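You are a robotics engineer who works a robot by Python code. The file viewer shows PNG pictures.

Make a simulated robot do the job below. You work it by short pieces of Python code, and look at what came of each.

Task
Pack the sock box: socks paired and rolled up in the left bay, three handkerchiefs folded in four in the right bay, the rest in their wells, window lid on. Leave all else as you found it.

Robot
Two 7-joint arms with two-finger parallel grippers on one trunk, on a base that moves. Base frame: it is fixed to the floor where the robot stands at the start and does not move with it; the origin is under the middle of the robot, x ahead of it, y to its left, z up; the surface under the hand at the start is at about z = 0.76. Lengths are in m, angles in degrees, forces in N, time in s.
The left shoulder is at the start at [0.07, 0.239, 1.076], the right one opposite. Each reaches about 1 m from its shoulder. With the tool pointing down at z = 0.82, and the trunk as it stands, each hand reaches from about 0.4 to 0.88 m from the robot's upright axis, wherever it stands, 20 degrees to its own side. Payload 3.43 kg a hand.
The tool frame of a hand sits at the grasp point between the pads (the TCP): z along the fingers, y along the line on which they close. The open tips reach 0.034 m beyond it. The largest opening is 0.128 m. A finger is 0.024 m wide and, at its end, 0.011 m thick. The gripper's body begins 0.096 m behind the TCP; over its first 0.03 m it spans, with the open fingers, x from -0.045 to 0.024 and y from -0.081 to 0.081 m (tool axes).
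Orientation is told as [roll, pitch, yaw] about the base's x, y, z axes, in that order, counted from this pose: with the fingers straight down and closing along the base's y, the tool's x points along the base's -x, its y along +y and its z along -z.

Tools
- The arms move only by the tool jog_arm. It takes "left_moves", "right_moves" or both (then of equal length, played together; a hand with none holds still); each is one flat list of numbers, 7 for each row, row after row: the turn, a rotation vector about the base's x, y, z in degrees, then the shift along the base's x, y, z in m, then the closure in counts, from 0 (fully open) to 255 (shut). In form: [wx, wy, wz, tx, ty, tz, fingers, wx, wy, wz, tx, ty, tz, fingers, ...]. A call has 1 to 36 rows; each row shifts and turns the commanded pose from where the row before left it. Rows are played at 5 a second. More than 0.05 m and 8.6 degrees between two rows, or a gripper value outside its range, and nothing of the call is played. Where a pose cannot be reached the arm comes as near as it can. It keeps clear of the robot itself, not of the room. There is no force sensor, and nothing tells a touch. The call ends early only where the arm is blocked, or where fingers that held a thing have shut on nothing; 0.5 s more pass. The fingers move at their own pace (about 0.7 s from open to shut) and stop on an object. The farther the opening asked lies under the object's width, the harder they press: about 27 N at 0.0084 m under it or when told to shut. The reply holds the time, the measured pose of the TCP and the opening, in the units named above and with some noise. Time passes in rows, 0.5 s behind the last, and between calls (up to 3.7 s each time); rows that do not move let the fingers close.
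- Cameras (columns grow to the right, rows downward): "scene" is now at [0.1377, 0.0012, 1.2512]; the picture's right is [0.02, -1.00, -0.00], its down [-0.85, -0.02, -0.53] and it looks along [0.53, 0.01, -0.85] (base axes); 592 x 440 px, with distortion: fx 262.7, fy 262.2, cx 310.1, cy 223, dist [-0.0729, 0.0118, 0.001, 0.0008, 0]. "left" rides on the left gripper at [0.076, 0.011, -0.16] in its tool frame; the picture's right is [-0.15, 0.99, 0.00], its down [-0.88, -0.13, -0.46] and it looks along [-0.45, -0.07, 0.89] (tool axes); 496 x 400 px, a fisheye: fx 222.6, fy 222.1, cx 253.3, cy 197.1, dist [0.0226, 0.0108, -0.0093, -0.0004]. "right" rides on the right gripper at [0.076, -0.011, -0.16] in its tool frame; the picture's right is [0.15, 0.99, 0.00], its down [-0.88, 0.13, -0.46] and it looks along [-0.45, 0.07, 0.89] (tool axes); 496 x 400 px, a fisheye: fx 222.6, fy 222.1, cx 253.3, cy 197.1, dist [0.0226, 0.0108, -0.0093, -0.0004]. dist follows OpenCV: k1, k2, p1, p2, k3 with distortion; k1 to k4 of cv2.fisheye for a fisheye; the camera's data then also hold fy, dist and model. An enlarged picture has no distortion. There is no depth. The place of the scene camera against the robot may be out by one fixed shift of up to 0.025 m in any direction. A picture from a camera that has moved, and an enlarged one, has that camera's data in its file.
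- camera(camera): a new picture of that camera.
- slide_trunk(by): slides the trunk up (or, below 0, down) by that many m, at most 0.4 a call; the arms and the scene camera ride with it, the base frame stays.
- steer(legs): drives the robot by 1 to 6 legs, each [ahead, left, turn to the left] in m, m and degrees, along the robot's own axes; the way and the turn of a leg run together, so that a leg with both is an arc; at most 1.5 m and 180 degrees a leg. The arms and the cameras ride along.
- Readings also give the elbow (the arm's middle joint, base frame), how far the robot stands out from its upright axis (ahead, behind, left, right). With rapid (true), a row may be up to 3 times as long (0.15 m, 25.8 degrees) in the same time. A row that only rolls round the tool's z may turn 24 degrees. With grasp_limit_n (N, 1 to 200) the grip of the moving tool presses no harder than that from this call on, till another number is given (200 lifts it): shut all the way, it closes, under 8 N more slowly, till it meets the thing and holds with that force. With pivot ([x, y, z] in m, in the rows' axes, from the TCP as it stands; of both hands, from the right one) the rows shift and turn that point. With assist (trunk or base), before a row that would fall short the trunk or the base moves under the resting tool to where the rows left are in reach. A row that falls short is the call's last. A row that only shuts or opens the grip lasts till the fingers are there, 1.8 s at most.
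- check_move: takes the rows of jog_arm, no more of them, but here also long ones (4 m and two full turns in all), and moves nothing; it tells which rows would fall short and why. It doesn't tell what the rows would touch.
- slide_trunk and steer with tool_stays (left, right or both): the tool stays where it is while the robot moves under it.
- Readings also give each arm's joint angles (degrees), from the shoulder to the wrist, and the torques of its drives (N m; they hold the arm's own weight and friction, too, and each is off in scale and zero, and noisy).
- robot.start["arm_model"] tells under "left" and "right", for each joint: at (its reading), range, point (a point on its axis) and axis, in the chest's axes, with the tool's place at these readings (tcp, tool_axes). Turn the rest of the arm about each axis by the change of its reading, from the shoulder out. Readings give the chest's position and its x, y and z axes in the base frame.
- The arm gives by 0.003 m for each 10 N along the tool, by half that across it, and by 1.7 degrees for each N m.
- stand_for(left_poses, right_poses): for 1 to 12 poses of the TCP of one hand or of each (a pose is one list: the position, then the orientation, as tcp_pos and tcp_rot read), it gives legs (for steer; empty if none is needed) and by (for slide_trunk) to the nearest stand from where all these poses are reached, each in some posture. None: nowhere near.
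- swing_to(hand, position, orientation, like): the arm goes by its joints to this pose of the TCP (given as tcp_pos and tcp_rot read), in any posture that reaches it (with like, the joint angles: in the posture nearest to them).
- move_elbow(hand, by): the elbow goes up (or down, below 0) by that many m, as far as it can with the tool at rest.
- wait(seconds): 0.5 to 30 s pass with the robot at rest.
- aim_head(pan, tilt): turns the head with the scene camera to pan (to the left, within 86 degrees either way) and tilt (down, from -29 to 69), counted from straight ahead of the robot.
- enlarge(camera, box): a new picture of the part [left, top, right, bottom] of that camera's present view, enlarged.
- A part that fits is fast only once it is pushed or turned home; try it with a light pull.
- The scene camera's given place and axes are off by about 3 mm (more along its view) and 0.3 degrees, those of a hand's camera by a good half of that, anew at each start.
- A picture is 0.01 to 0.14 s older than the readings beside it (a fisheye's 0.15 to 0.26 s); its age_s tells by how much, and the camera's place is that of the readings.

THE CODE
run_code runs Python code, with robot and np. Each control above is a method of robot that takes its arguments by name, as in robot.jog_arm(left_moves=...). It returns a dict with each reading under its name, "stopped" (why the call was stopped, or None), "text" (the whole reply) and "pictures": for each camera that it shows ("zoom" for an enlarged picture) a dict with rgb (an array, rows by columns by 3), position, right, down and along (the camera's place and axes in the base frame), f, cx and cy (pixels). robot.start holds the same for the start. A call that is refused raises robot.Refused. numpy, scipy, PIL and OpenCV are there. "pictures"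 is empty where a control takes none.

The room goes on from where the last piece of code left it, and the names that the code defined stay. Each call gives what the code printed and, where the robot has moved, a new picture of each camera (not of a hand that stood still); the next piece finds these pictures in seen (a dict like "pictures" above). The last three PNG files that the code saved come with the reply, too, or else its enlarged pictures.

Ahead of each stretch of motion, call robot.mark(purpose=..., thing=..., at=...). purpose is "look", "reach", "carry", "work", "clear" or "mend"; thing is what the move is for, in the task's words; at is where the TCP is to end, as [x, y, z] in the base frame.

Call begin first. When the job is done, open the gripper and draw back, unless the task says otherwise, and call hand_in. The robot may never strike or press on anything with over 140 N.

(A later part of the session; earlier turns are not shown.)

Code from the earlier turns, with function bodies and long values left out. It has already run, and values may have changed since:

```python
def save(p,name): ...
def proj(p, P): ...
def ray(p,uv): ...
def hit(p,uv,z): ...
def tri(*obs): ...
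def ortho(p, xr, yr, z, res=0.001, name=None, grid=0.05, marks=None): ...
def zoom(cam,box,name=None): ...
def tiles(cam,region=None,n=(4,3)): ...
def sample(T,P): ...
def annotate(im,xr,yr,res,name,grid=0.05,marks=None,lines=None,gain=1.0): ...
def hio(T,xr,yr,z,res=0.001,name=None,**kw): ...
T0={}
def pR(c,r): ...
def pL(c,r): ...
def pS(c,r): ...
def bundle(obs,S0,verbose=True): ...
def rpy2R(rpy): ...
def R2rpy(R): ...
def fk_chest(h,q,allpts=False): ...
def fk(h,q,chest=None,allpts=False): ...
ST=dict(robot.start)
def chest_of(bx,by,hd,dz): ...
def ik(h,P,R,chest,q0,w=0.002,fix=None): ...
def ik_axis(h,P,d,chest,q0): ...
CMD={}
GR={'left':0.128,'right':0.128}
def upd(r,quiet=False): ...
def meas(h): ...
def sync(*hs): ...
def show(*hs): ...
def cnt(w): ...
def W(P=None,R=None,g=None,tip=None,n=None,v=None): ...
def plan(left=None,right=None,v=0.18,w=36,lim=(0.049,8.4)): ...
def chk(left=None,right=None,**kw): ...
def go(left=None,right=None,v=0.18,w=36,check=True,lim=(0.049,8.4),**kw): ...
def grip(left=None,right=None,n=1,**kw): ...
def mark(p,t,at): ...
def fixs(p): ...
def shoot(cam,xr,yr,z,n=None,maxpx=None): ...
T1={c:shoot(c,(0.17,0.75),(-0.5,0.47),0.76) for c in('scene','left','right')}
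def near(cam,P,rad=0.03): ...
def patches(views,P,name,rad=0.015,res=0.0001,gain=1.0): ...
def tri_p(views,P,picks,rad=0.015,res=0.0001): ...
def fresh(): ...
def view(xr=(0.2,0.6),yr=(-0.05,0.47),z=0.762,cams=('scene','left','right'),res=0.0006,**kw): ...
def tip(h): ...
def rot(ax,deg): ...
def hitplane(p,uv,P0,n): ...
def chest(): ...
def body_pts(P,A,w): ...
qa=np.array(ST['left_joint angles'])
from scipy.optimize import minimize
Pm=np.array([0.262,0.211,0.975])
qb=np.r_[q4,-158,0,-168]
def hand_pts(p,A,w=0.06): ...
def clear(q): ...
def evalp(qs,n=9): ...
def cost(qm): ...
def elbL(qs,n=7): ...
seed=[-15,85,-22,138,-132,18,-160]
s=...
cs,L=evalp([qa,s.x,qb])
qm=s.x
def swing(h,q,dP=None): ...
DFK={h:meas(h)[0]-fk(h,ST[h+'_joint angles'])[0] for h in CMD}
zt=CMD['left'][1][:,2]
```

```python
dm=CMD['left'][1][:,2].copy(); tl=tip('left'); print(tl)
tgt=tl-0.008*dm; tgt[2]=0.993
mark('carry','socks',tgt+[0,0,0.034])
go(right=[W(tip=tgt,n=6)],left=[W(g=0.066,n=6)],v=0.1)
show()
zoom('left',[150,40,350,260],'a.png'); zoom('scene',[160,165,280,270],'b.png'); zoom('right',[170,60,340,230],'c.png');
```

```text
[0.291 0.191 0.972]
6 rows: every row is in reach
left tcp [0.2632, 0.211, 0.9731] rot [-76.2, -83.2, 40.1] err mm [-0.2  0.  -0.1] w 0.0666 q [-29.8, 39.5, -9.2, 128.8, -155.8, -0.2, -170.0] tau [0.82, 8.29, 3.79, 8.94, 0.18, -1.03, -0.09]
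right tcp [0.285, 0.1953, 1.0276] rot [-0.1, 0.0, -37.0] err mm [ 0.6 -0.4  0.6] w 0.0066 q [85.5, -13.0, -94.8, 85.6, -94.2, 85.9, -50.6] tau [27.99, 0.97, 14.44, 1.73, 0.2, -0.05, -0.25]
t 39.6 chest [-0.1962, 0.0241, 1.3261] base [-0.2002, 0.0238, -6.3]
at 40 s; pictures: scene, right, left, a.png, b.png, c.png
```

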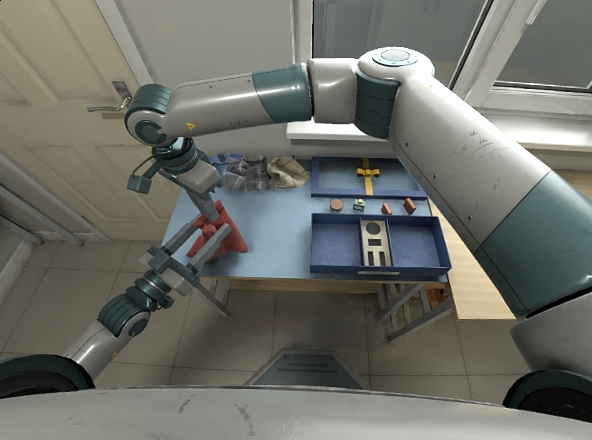

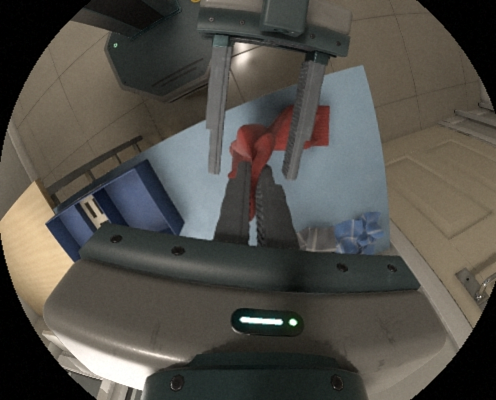

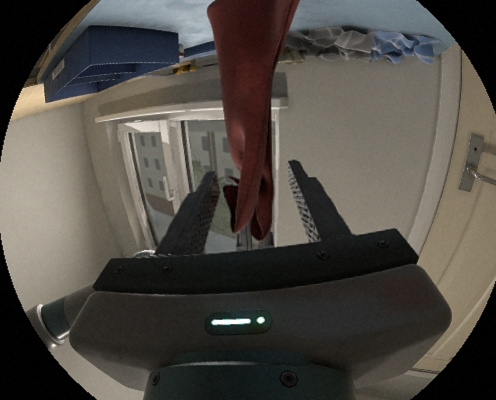

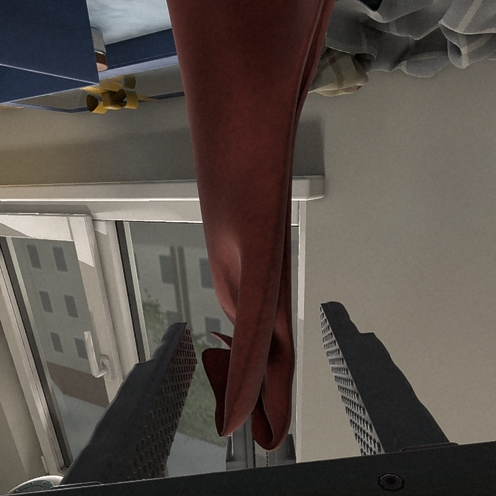

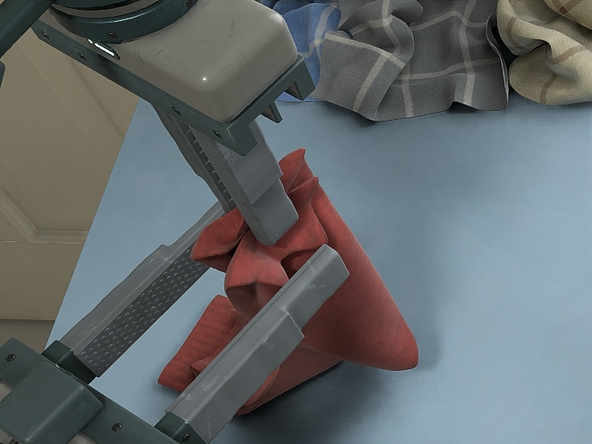

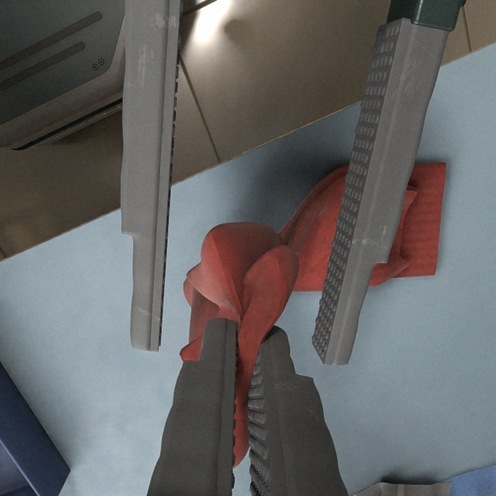

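```python
zs=fixs(zoom('scene',[160,165,280,270],'a.png'))
Pp=tip('right'); sn=np.cross(dm,[0,0,1]); sn/=np.linalg.norm(sn)
for nm,uv in dict(heel=(417,367),far_top=(318,180),far_mid=(360,255),near_top=(225,290)).items():
    Q=hitplane(zs,uv,Pp,sn); print(nm,Q,'along d from left tips',round((Q-tl)@dm,3))
for nm,uv in dict(c1=(158,381),c2=(215,296)).items():
    Q=hit(zs,uv,0.762); print(nm,Q,'along d',round((Q-tl)@dm,3),'right',round((Q-tl)@sn,3))
```

```text
heel [0.323 0.168 0.722] along d from left tips 0.046
far_top [0.316 0.173 0.985] along d from left tips 0.03
far_mid [0.319 0.17  0.896] along d from left tips 0.037
near_top [0.251 0.22  0.977] along d from left tips -0.05
c1 [0.308 0.35  0.762] along d -0.075 right -0.139
c2 [0.378 0.318 0.762] along d 0.001 right -0.154
at 40 s; pictures: a.png
```

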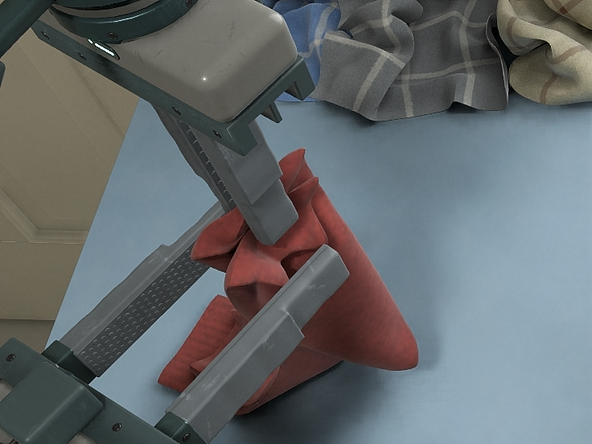

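```python
mark('work','toes of the socks',CMD['left'][0])
grip(left=0,grasp_limit_n=6); show('left')
if ST['left_gripper_width']>0.003:
    tr=tip('right')
    mark('clear','socks',tr+0.07*dm+0.03*sn+[0,0,0.09])
    go(right=[W(tip=tr+[0,0,0.006],g=0.035,n=2),W(tip=tr+0.02*dm+[0,0,0.05],g=0.06,n=2),W(tip=tr+0.07*dm+0.03*sn+[0,0,0.06],g=0.09,n=3)])
show()
zoom('left',[150,40,350,260],'a.png'); zoom('scene',[160,165,280,270],'b.png'); zoom('right',[170,20,340,190],'c.png');
```

```text
left tcp [0.2628, 0.2106, 0.9735] rot [-79.2, -83.2, 43.0] err mm [-0.6 -0.4  0.3] w 0.0068 q [-29.8, 39.5, -9.3, 128.7, -155.8, -0.7, -170.0] tau [1.66, 8.85, 4.92, 8.17, 0.14, -0.99, -0.15]
t 44.0 chest [-0.1962, 0.0242, 1.3261] base [-0.2002, 0.0238, -6.3]
7 rows: every row is in reach
left tcp [0.2635, 0.2108, 0.9734] rot [-79.2, -83.1, 43.1] err mm [ 0.1 -0.2  0.2] w 0.0066 q [-29.8, 39.5, -9.3, 128.6, -155.8, -0.8, -169.9] tau [1.78, 7.33, 3.87, 9.18, 0.2, -1.02, -0.11]
right tcp [0.3233, 0.1298, 1.0859] rot [-0.1, 0.0, -37.0] err mm [ 0.2 -0.3  0.8] w 0.0896 q [90.2, -4.5, -90.7, 89.4, -89.9, 89.3, -55.6] tau [30.43, 1.9, 14.12, 1.19, 0.13, -0.01, -0.2]
t 46.4 chest [-0.1961, 0.0237, 1.3261] base [-0.2002, 0.0238, -6.3]
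at 46 s; pictures: scene, right, left, a.png, b.png, c.png
```

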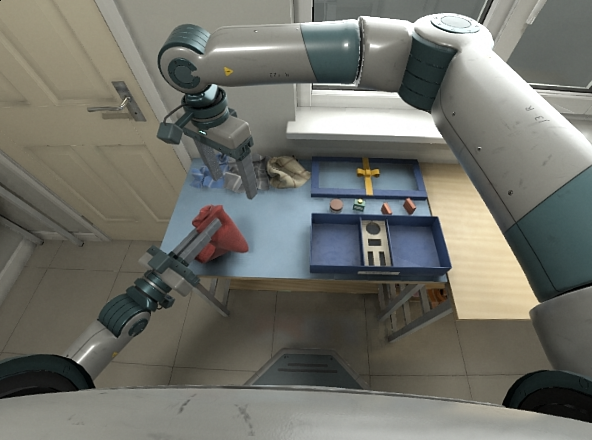

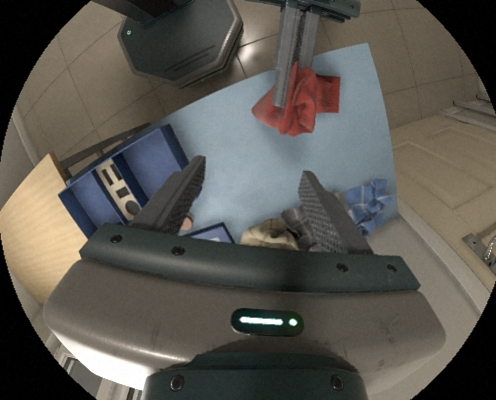

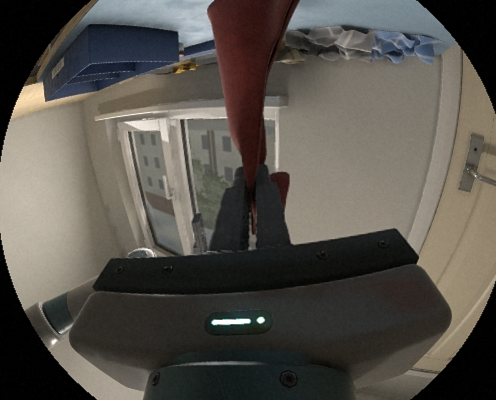

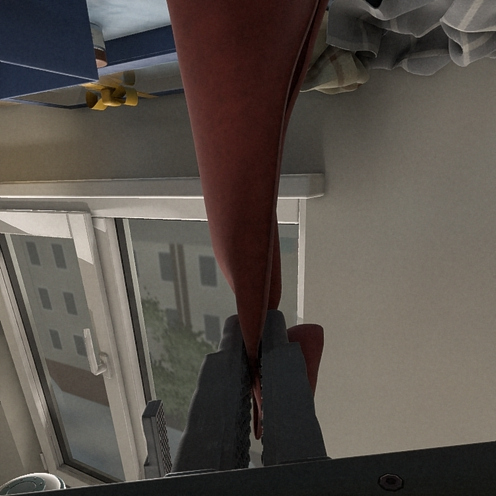

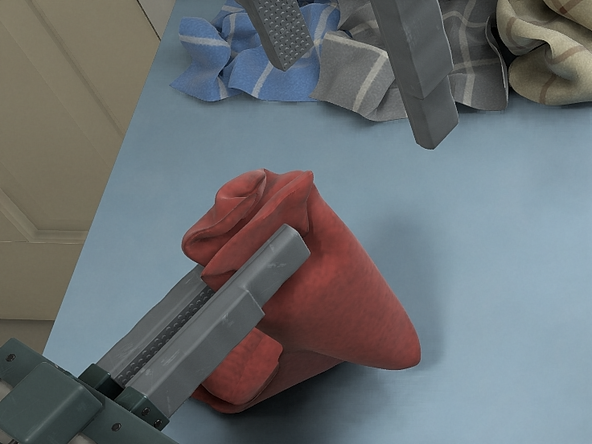

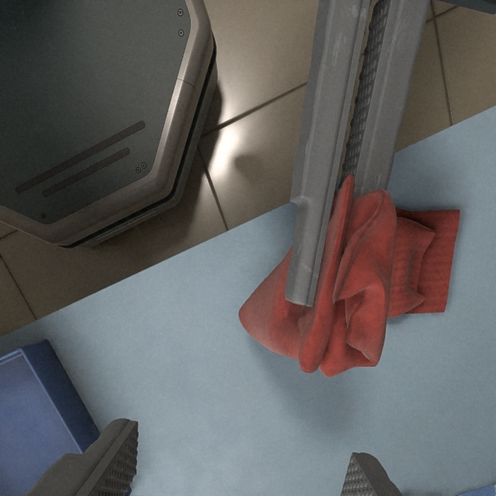

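```python
SPUN=0
def spin(total,step=18,g=None):
    global SPUN
    n=int(np.ceil(abs(total)/step)); z=CMD['left'][1][:,2]
    g0=GR['left']; rows=[]
    for i in range(n): rows+=list(-total/n*z)+[0,0,0,cnt(g0 if g is None else g)]
    t=robot.check_move(left_moves=rows)['text']; print(t)
    if not t.startswith('every'): return
    r=upd(robot.jog_arm(left_moves=rows)); SPUN+=total
    if g is not None: GR['left']=g
    CMD['left']=(CMD['left'][0],rot(z,-total)@CMD['left'][1]); show('left')
mark('work','socks (roll up)',CMD['left'][0])
spin(280)
zoom('left',[150,40,350,260],'a.png'); zoom('scene',[160,175,280,280],'b.png'); zoom('right',[220,20,360,160],'c.png');
```

```text
every row is in reach
left tcp [0.2636, 0.2104, 0.9728] rot [88.5, -16.3, -126.0] err mm [ 0.2 -0.6 -0.4] w 0.0064 q [-30.7, 25.4, 2.4, 128.5, -89.8, 17.6, 39.7] tau [0.11, 4.64, 2.68, 9.07, 0.54, -0.22, -0.05]
t 50.2 chest [-0.1963, 0.0234, 1.3263] base [-0.2002, 0.0238, -6.3]
at 51 s; pictures: scene, left, a.png, b.png, c.png
```

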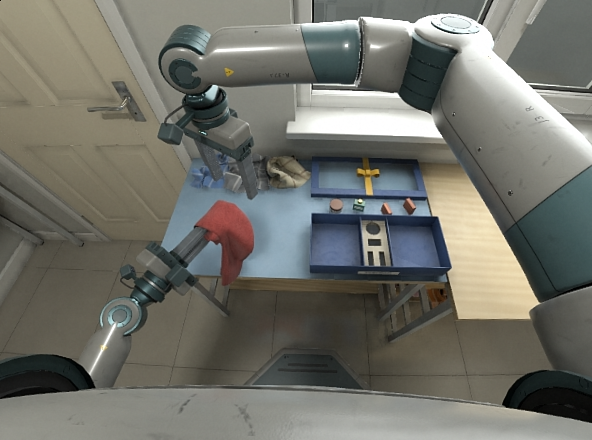

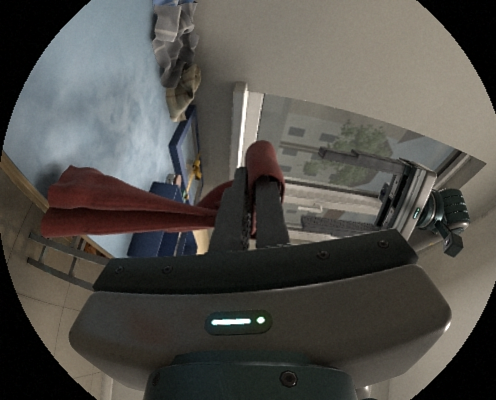

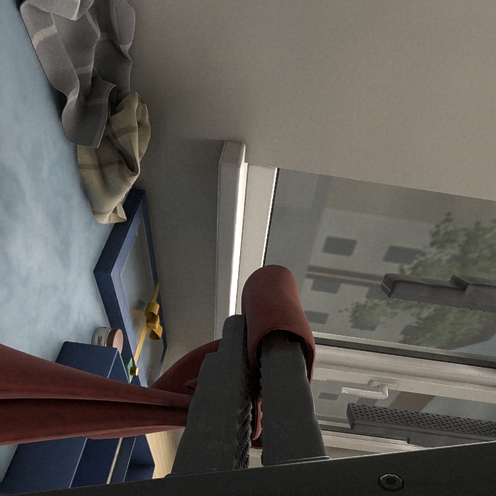

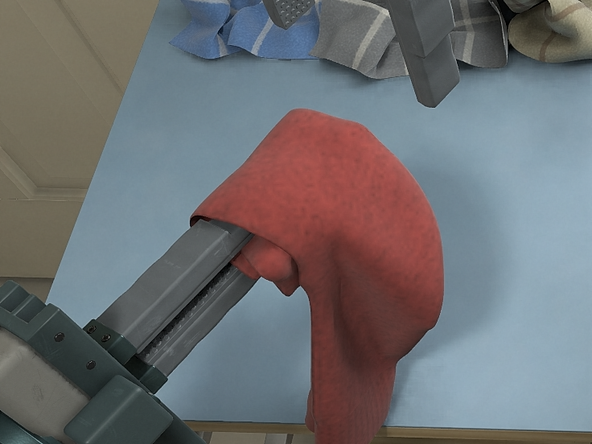

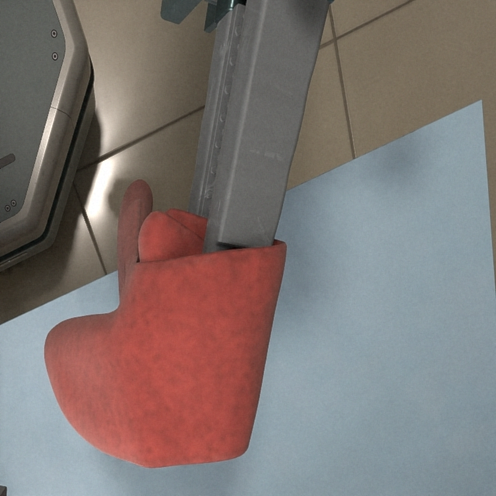

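```python
z=CMD['left'][1][:,2]
for n in(14,16,18): print(n*23,robot.check_move(left_moves=(list(-23*z)+[0,0,0,255])*n)['text'])
spin(200)
zoom('left',[150,60,350,280],'a.png'); zoom('scene',[160,175,280,300],'b.png'); zoom('right',[220,20,360,160],'c.png');
```

```text
322 every row is in reach
368 every row is in reach
414 left hand would fall short: row 17, 18 (row 17: joint 5, 7 at its end (1 is at the shoulder); short by 0.002 m and 9.0 degrees; another posture of the arm reaches the last pose; with assist the robot looks for a place from which the rows are in reach)
every row is in reach
left tcp [0.2636, 0.2108, 0.973] rot [-87.7, 36.7, 55.2] err mm [ 0.2 -0.2 -0.2] w 0.0062 q [-29.8, 39.6, -9.1, 128.9, 25.1, -0.1, 129.4] tau [0.59, 8.29, 3.46, 8.17, 0.16, 1.31, -0.14]
t 56.0 chest [-0.1961, 0.0237, 1.3261] base [-0.2002, 0.0238, -6.3]
at 57 s; pictures: scene, left, a.png, b.png, c.png
```

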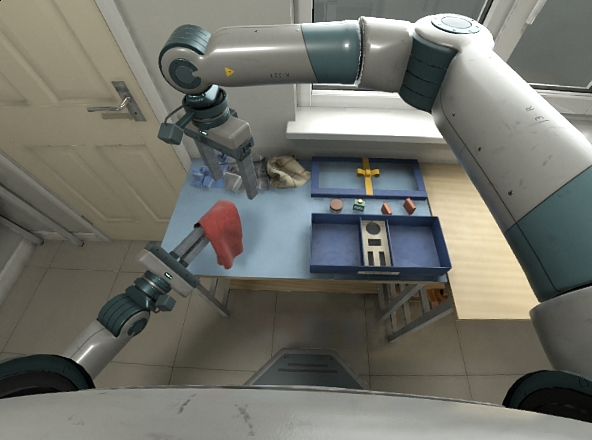

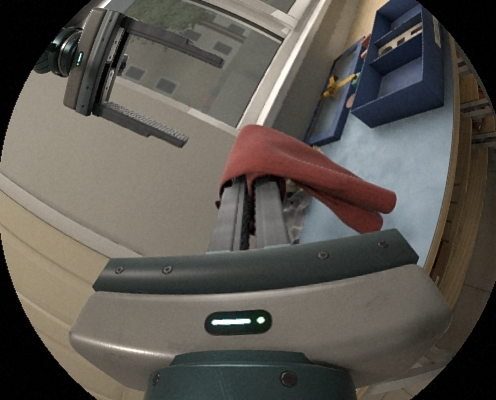

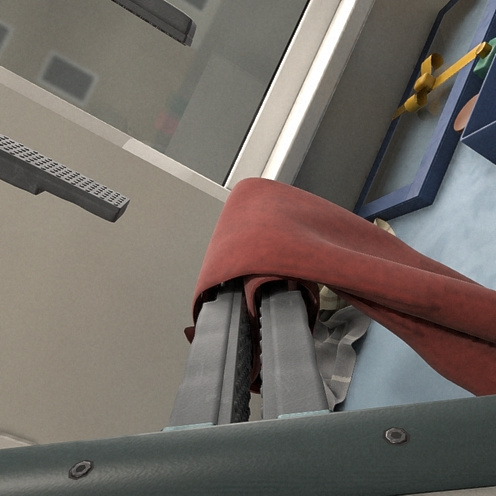

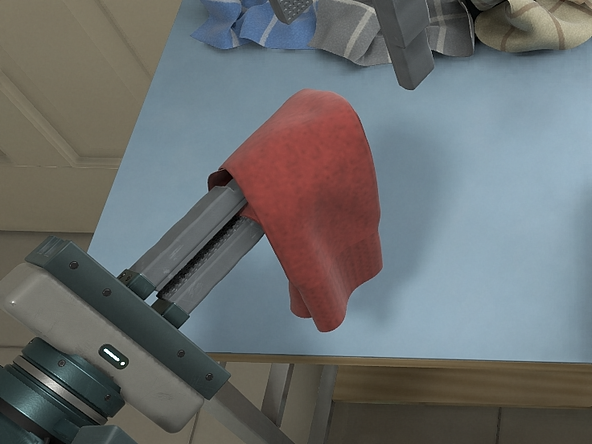

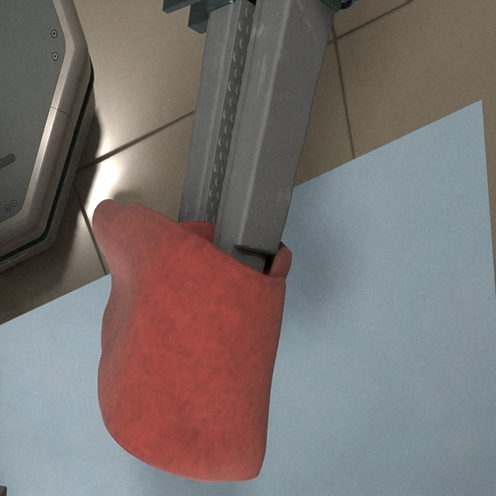

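```python
spin(170)
zoom('left',[170,90,340,260],'a.png'); zoom('scene',[175,185,265,275],'b.png'); zoom('right',[220,20,360,160],'c.png');
```

```text
every row is in reach
left tcp [0.2639, 0.2101, 0.9728] rot [88.4, -26.5, -125.6] err mm [ 0.5 -0.9 -0.4] w 0.0062 q [-29.7, 39.3, -9.0, 128.6, 150.6, -0.6, 173.5] tau [1.62, 8.46, 3.31, 9.13, 0.12, -0.42, -0.08]
t 63.2 chest [-0.1961, 0.0237, 1.3262] base [-0.2002, 0.0238, -6.3]
at 64 s; pictures: scene, left, a.png, b.png, c.png
```

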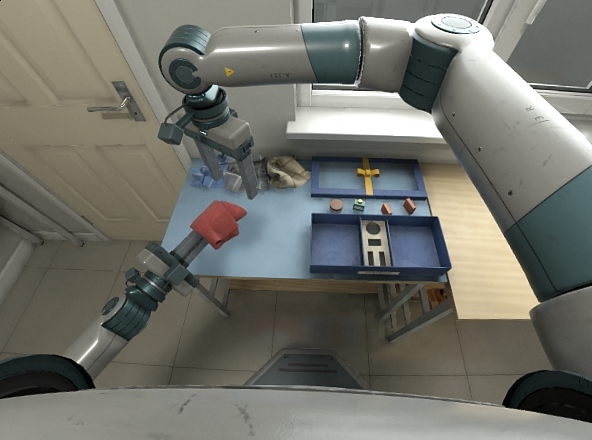

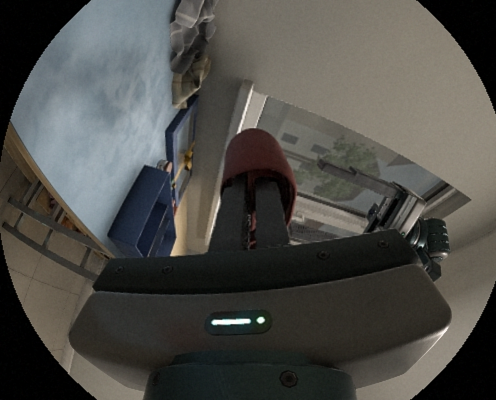

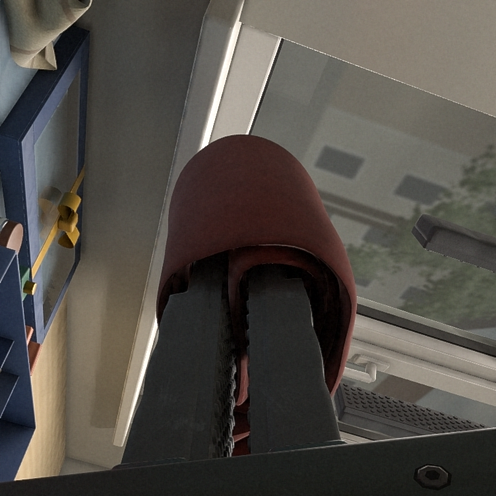

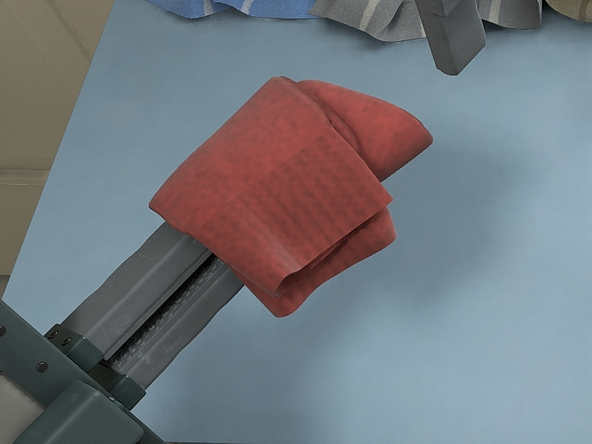

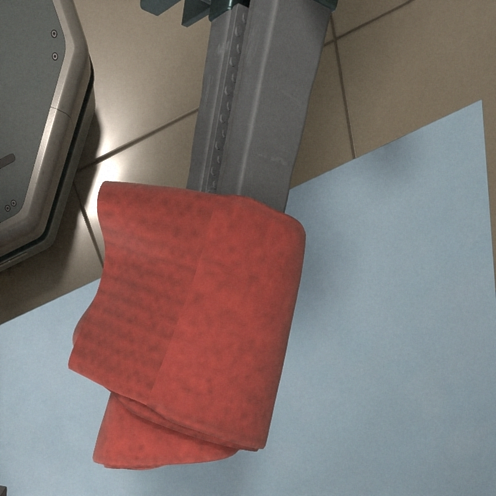

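```python
zs=fixs(zoom('scene',[175,185,265,275])); zr=zoom('right',[220,20,360,160])
tl=tip('left'); Rl=CMD['left'][1]; print(tl,Rl.T)
up=np.cross(sn,dm)
for nm,a,b in[('pleat',(432,142),(93,463)),('cuff far',(392,200),(69,368)),('cuff near',(283,285),(103,182)),('seam far',(333,125),(150,410)),('left far',(280,77),(262,448)),('left near',(149,206),(303,222))]:
    Q,e=tri((zs,a),(zr,b)); D=Q-tl; print(nm,'d %.3f right %.3f up %.3f'%(D@dm,D@sn,D@up),e)
for tilt in(45,55,64):
    Rg=rot(dm,tilt)@np.stack([-dm,-sn,-up],1)
    g=tl+0.018*dm+0.016*Rg[:,2]
    print(tilt,R2rpy(Rg),Rg[:,2]); chk(right=[W(tip=g-0.10*Rg[:,2]+0.01*dm,R=Rg,g=0.09),W(tip=g)])
save(zs,'a.png')
```

```text
[0.291 0.191 0.972] [[ 0.519  0.73  -0.445]
 [ 0.283  0.344  0.895]
 [ 0.807 -0.59  -0.028]]
pleat d 0.056 right 0.047 up -0.007 [0.0017, 0.0017]
cuff far d 0.010 right 0.063 up 0.010 [0.0004, 0.0004]
cuff near d -0.057 right 0.056 up 0.021 [0.0021, 0.0021]
seam far d 0.020 right 0.024 up 0.031 [0.0003, 0.0003]
left far d 0.036 right -0.034 up 0.011 [0.0019, 0.0019]
left near d -0.056 right -0.025 up 0.021 [0.0004, 0.0004]
45 [ 45.      1.582 -36.189] [ 0.402  0.582 -0.707]
10 rows: every row is in reach
55 [ 55.      1.582 -36.189] [ 0.471  0.67  -0.573]
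11 rows: every row is in reach
64 [ 64.      1.582 -36.189] [ 0.521  0.733 -0.438]
12 rows: every row is in reach
at 68 s; pictures: scene, a.png
```

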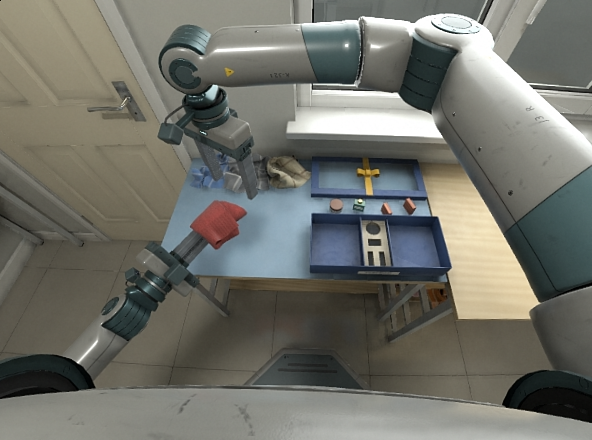

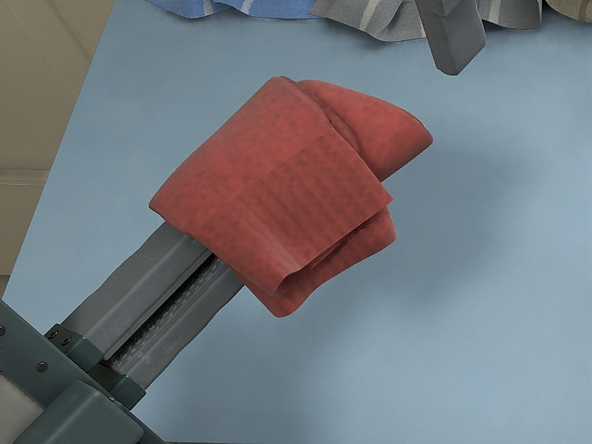

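```python
Rg=rot(dm,64)@np.stack([-dm,-sn,-up],1)
g=tl+0.0175*dm+0.020*Rg[:,2]
mark('reach','rolled socks',g-0.034*Rg[:,2])
go(right=[W(tip=g+0.07*dm-0.02*Rg[:,2],R=Rg,g=0.108),W(tip=g+0.045*dm,n=2),W(tip=g,n=4)])
show()
zoom('left',[150,70,360,280],'a.png'); zoom('scene',[170,175,290,275],'b.png'); zoom('right',[160,70,360,260],'c.png');
```

```text
15 rows: every row is in reach
left tcp [0.264, 0.2101, 0.9726] rot [88.3, -26.6, -125.6] err mm [ 0.6 -0.9 -0.6] w 0.0062 q [-29.5, 39.3, -9.1, 128.4, 150.8, -0.6, 173.5] tau [1.53, 8.27, 3.55, 8.92, 0.18, -0.51, -0.05]
right tcp [0.2976, 0.1699, 0.9784] rot [63.9, 1.5, -36.3] err mm [-0.1 -0.4  0.5] w 0.1088 q [27.1, 9.4, -63.0, 116.4, -164.0, 55.2, -72.4] tau [17.3, -1.74, 7.88, 9.73, -0.11, -1.35, -0.22]
t 71.8 chest [-0.1972, 0.0233, 1.3264] base [-0.2002, 0.0238, -6.3]
at 72 s; pictures: scene, right, a.png, b.png, c.png
```

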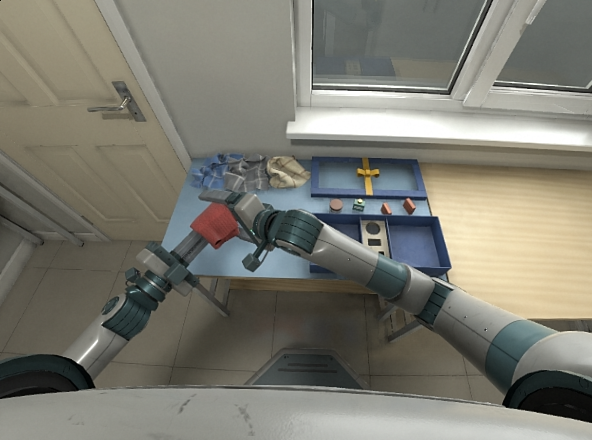

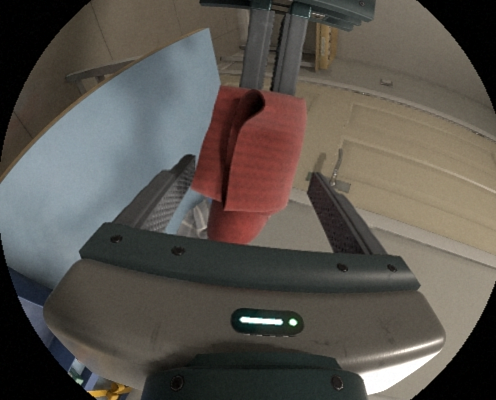

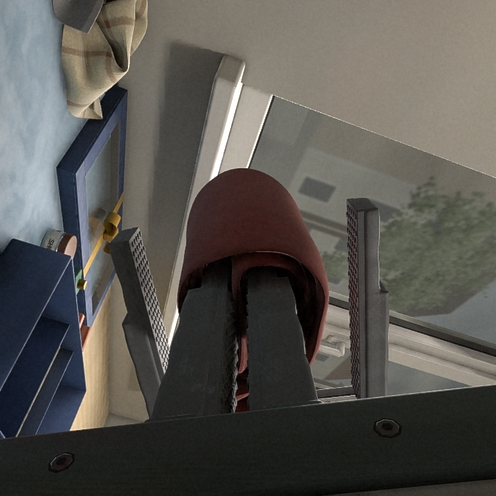

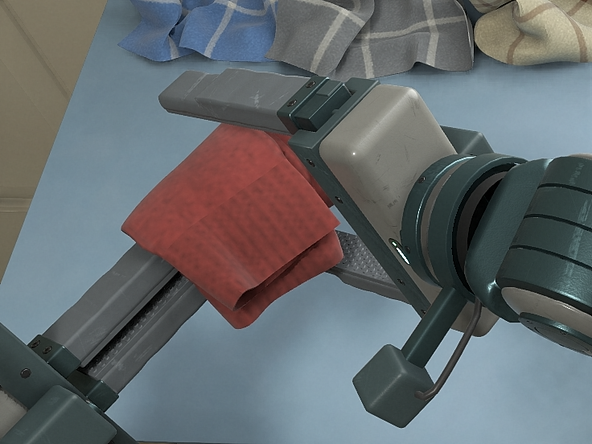

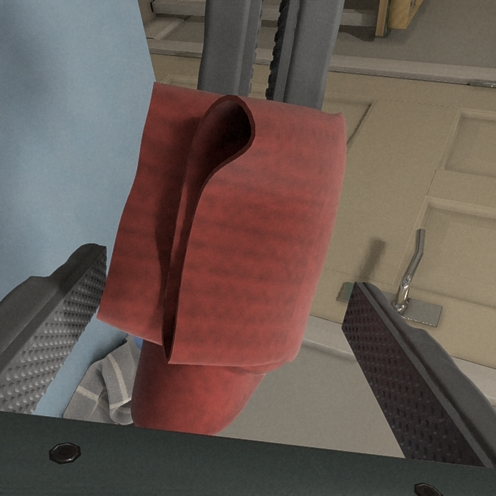

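```python
mark('work','rolled socks',CMD['right'][0])
grip(right=0,grasp_limit_n=12); show('right')
zoom('right',[160,70,360,260],'a.png')
grip(left=0.0125); show('left')
mark('carry','rolled socks',CMD['right'][0]+0.08*dm)
go(right=[W(tip=tip('right')+0.03*dm,n=4)])
show()
zoom('scene',[170,175,290,275],'b.png'); zoom('right',[160,60,360,250],'c.png');
```

```text
right tcp [0.2981, 0.1694, 0.9783] rot [63.7, 1.6, -36.5] err mm [ 0.4 -0.9  0.4] w 0.0362 q [27.2, 9.4, -63.0, 116.4, -164.0, 55.5, -72.3] tau [16.29, -1.77, 6.37, 9.74, 0.15, -1.53, -0.17]
t 76.3 chest [-0.1972, 0.0232, 1.3263] base [-0.2002, 0.0238, -6.3]
left tcp [0.2628, 0.211, 0.9728] rot [88.1, -26.8, -125.7] err mm [-0.6  0.  -0.4] w 0.0098 q [-29.8, 39.7, -9.0, 128.6, 151.1, -0.6, 173.6] tau [3.44, 8.29, 5.1, 9.56, 0.05, -0.59, -0.19]
t 77.7 chest [-0.1972, 0.0232, 1.3263] base [-0.2002, 0.0238, -6.3]
4 rows: every row is in reach
left tcp [0.2644, 0.2101, 0.9737] rot [88.3, -26.7, -125.7] err mm [ 1.  -0.9  0.5] w 0.0126 q [-29.4, 39.6, -9.2, 128.5, 151.1, -0.5, 173.6] tau [1.04, 8.21, 3.78, 7.96, 0.12, -0.48, -0.13]
right tcp [0.3218, 0.1519, 0.977] rot [64.0, 1.5, -36.2] err mm [-0.1 -0.7 -0.1] w 0.0168 q [29.5, 11.6, -62.1, 114.4, -159.9, 52.2, -73.6] tau [18.85, -0.74, 8.04, 9.39, -0.06, -1.5, -0.2]
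t 79.4 chest [-0.1971, 0.0231, 1.3263] base [-0.2002, 0.0238, -6.3]
at 80 s; pictures: scene, right, left, a.png, b.png, c.png
```

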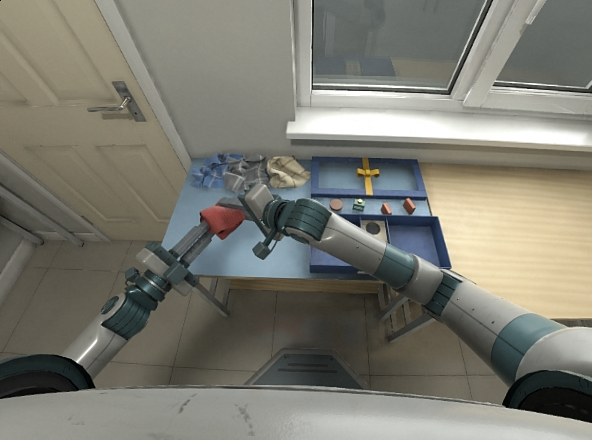

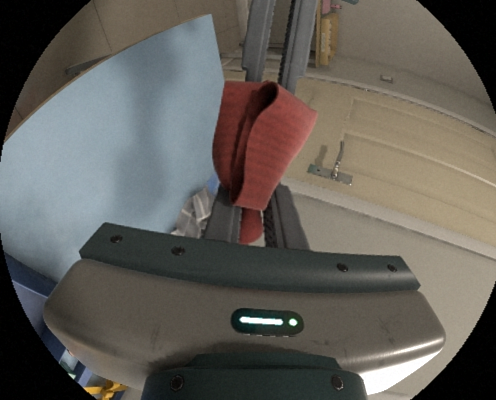

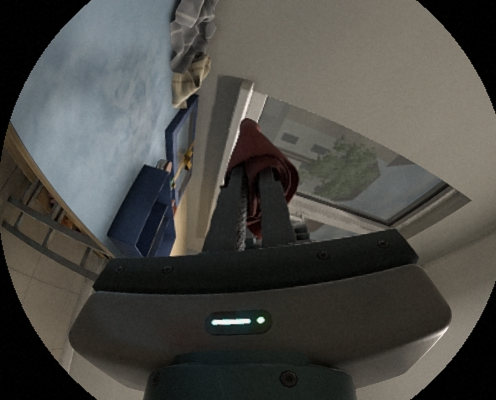

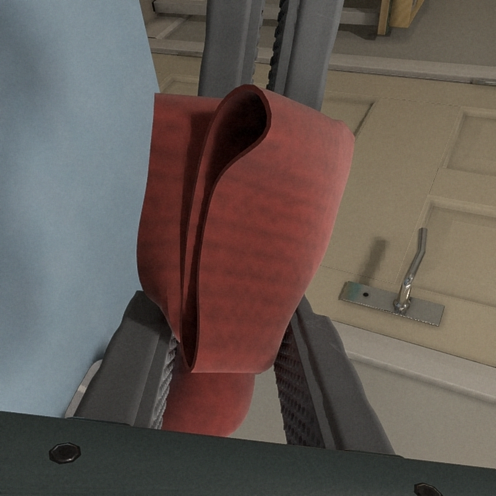

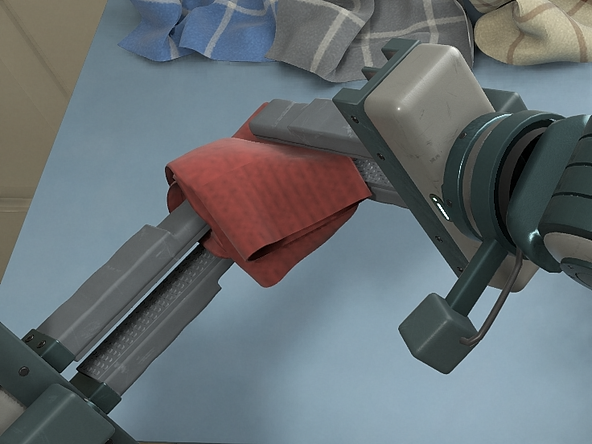

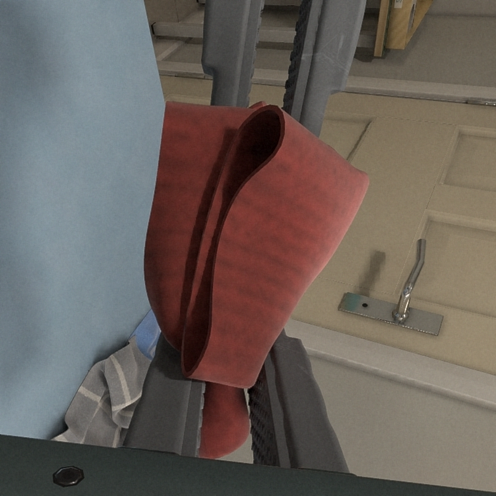

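```python
def frame_img(T,O,ang,ur,vr,z,res,name=None,grid=0.02,gain=1.2,marks=None):
    # frame: u = ahead, v = left, turned by ang about O
    if isinstance(T,dict): T=[T]
    c,s=np.cos(np.radians(ang)),np.sin(np.radians(ang))
    us=np.arange(ur[1],ur[0],-res); vs=np.arange(vr[1],vr[0],-res); U,Vv=np.meshgrid(us,vs,indexing='ij')
    P=np.stack([O[0]+c*U.ravel()-s*Vv.ravel(),O[1]+s*U.ravel()+c*Vv.ravel(),np.full(U.size,z)],-1)
    im=sample(T,P).reshape(U.shape+(3,))
    if name: annotate(im,ur,vr,res,name,grid=grid,gain=gain,marks=marks)
    return im
BO=np.array([0.3928,-0.0483]); BA=-6.67
for T,n in((T0['right'],'a'),(T1['left'],'b'),(T1['scene'],'c')):
    frame_img(T,BO,BA,(-0.2,0.03),(-0.42,0.02),0.8195,0.0004,n+'.png')
```

```text
at 80 s; pictures: a.png, b.png, c.png
```

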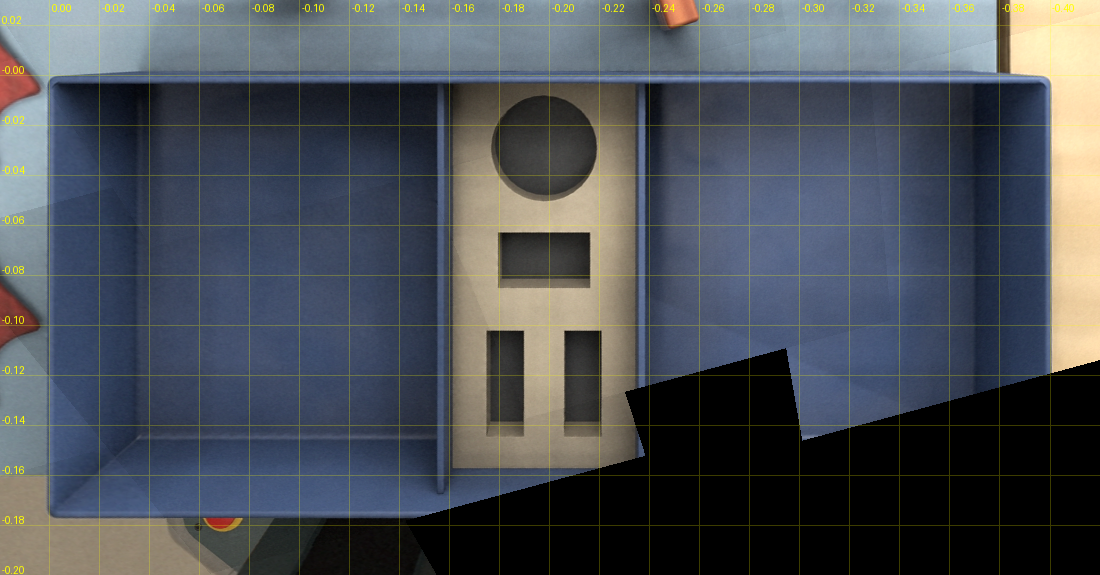

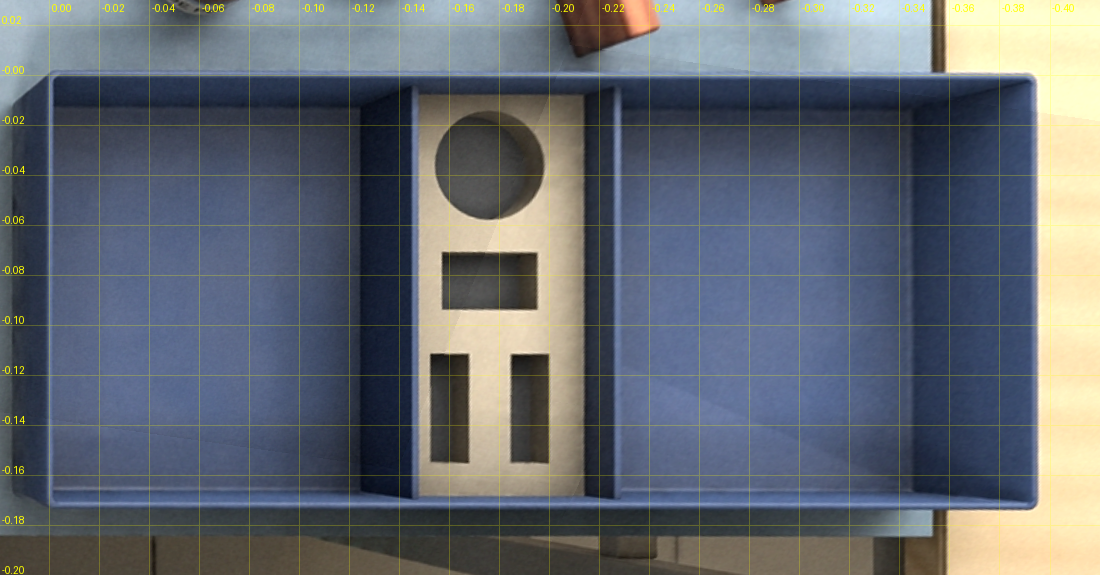

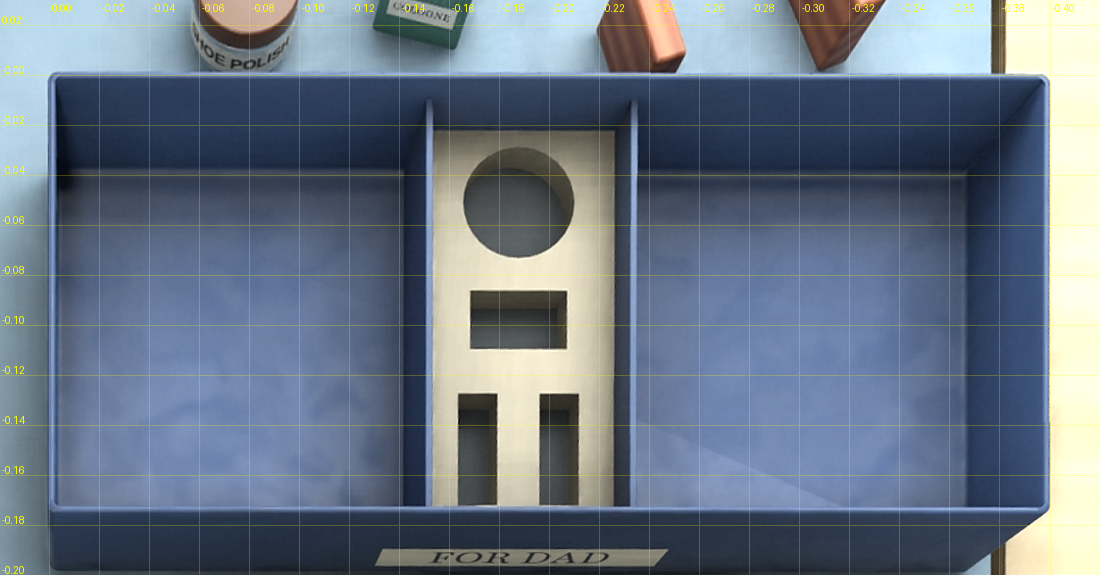

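```python
eu=np.array([np.cos(np.radians(BA)),np.sin(np.radians(BA)),0]); ev=np.array([-eu[1],eu[0],0]); ez=np.array([0,0,1.])
def B(u,v,z): return np.array([BO[0],BO[1],0])+u*eu+v*ev+z*ez
def toB(P): D=np.array(P)-B(0,0,0); return np.array([D@eu,D@ev,D[2]])
Rp=rot(eu,35)@rpy2R([0,0,BA])
tr=tip('right')
mark('carry','rolled socks',B(-0.052,-0.07,0.81))
go(right=[W(tip=tr+0.045*dm,n=3),W(tip=[0.37,0.04,0.93],R=rot(dm,45)@rpy2R([0,0,-25])),W(tip=B(-0.052,-0.05,0.85),R=Rp)],v=0.14)
show()
zoom('scene',[280,190,400,285],'b.png'); zoom('right',[150,30,370,250],'c.png');
```

```text
13 rows: every row is in reach
left tcp [0.2643, 0.2096, 0.9739] rot [88.2, -26.7, -125.7] err mm [ 0.9 -1.4  0.7] w 0.0126 q [-29.6, 39.5, -9.0, 128.5, 151.1, -0.6, 173.5] tau [1.27, 8.44, 3.84, 8.21, 0.19, -0.46, -0.1]
right tcp [0.3339, -0.1114, 0.8778] rot [35.1, -0.1, -6.8] err mm [ 0.8 -0.1 -0.1] w 0.0162 q [49.6, 38.6, -72.4, 102.1, -102.0, 57.7, -126.7] tau [24.95, 5.22, 12.74, 6.84, 0.3, -0.74, -0.18]
t 84.0 chest [-0.1966, 0.0219, 1.3263] base [-0.2002, 0.0238, -6.3]
at 84 s; pictures: scene, right, b.png, c.png
```

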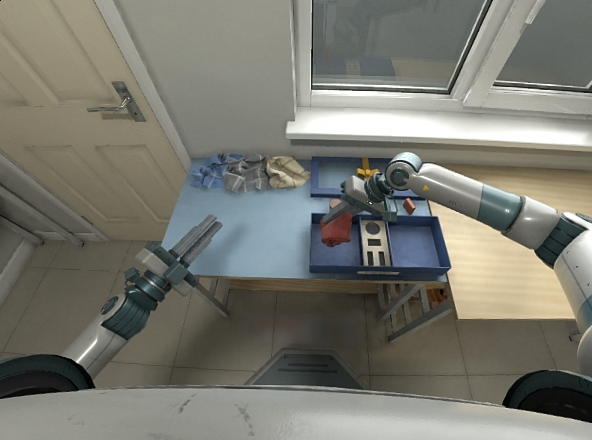

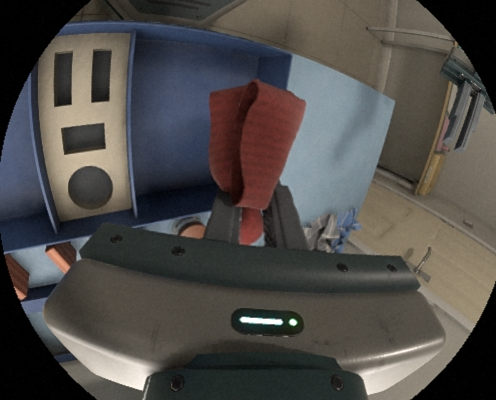

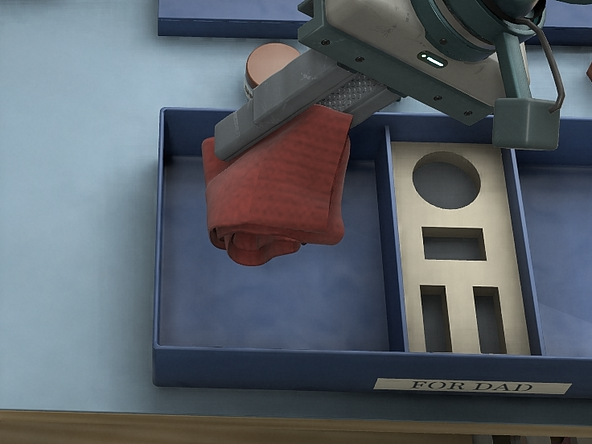

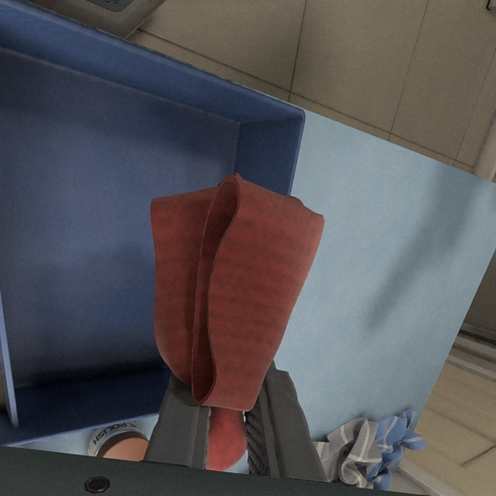

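```python
Rb=rpy2R([0,0,BA])
go(right=[W(tip=B(-0.055,-0.05,0.784))],v=0.09)
mark('clear','rolled socks',B(-0.05,-0.075,0.92))
go(right=[W(tip=B(-0.055,-0.06,0.782),R=rot(eu,22)@Rb,g=0.052,n=3),W(tip=B(-0.053,-0.076,0.777),R=rot(eu,5)@Rb,g=0.09,n=3)],grasp_limit_n=200)
show('right')
zoom('scene',[280,190,400,285],'b.png'); zoom('right',[150,30,370,250],'c.png');
```

```text
4 rows: every row is in reach
6 rows: every row is in reach
right tcp [0.3315, -0.121, 0.8114] rot [5.1, -0.2, -6.8] err mm [ 0.5 -0.4  0.5] w 0.0896 q [55.5, 27.0, -84.3, 96.3, -120.2, 78.3, -110.3] tau [27.53, 2.82, 11.81, 5.58, 0.1, -0.06, -0.18]
t 87.4 chest [-0.1963, 0.0227, 1.3263] base [-0.2002, 0.0238, -6.3]
at 88 s; pictures: scene, right, b.png, c.png
```

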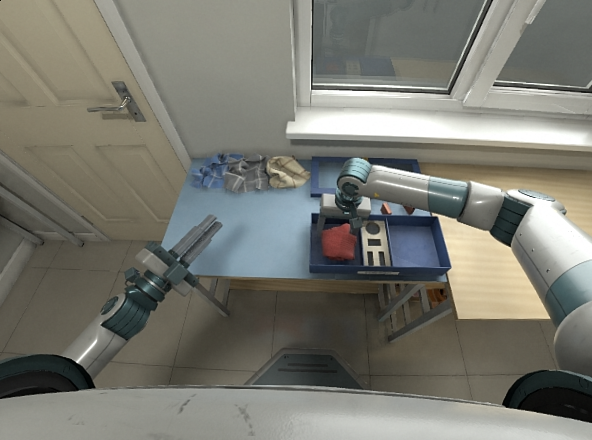

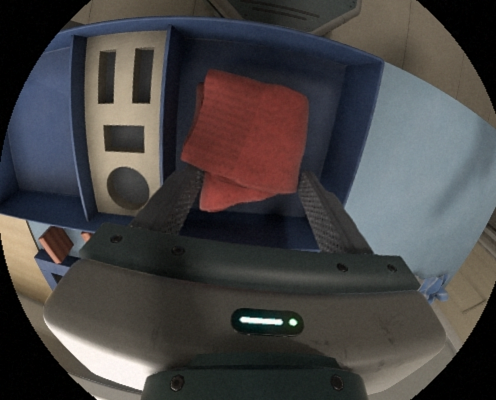

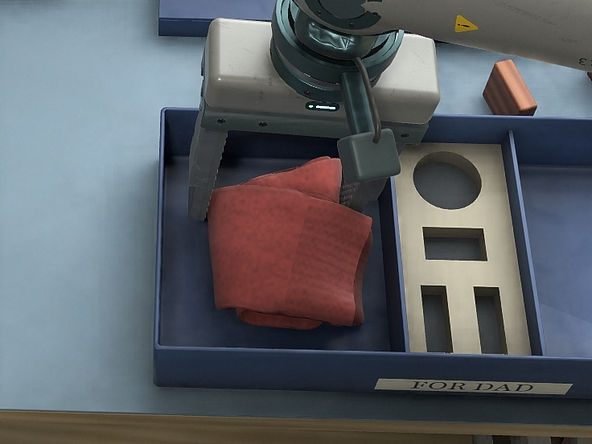

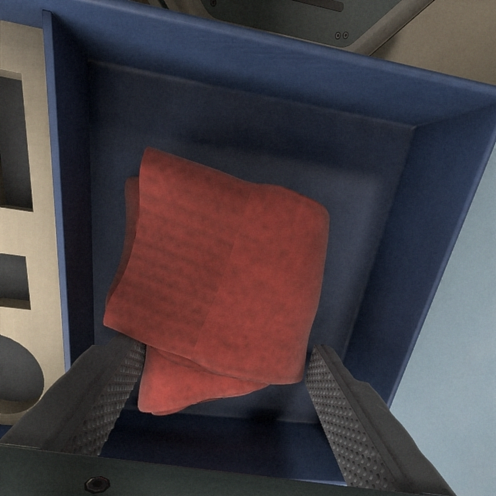

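```python
go(right=[W(tip=B(-0.046,-0.077,0.80),R=Rb,g=0.096,n=2),W(tip=B(-0.045,-0.075,0.86),n=3)])
show('right')
zoom('scene',[312,215,368,268],'a.png'); zoom('right',[200,60,330,200],'b.png'); zoom('left',[100,160,200,260],'c.png');
```

```text
5 rows: every row is in reach
right tcp [0.3392, -0.1177, 0.8943] rot [-0.1, -0.3, -6.8] err mm [-0.2 -0.1  0.3] w 0.0956 q [62.5, 25.4, -82.5, 101.3, -115.6, 90.1, -105.4] tau [29.26, 2.07, 13.19, 5.09, 0.18, 0.13, -0.2]
t 90.9 chest [-0.1964, 0.0224, 1.326] base [-0.2002, 0.0238, -6.3]
at 91 s; pictures: scene, right, a.png, b.png, c.png
```

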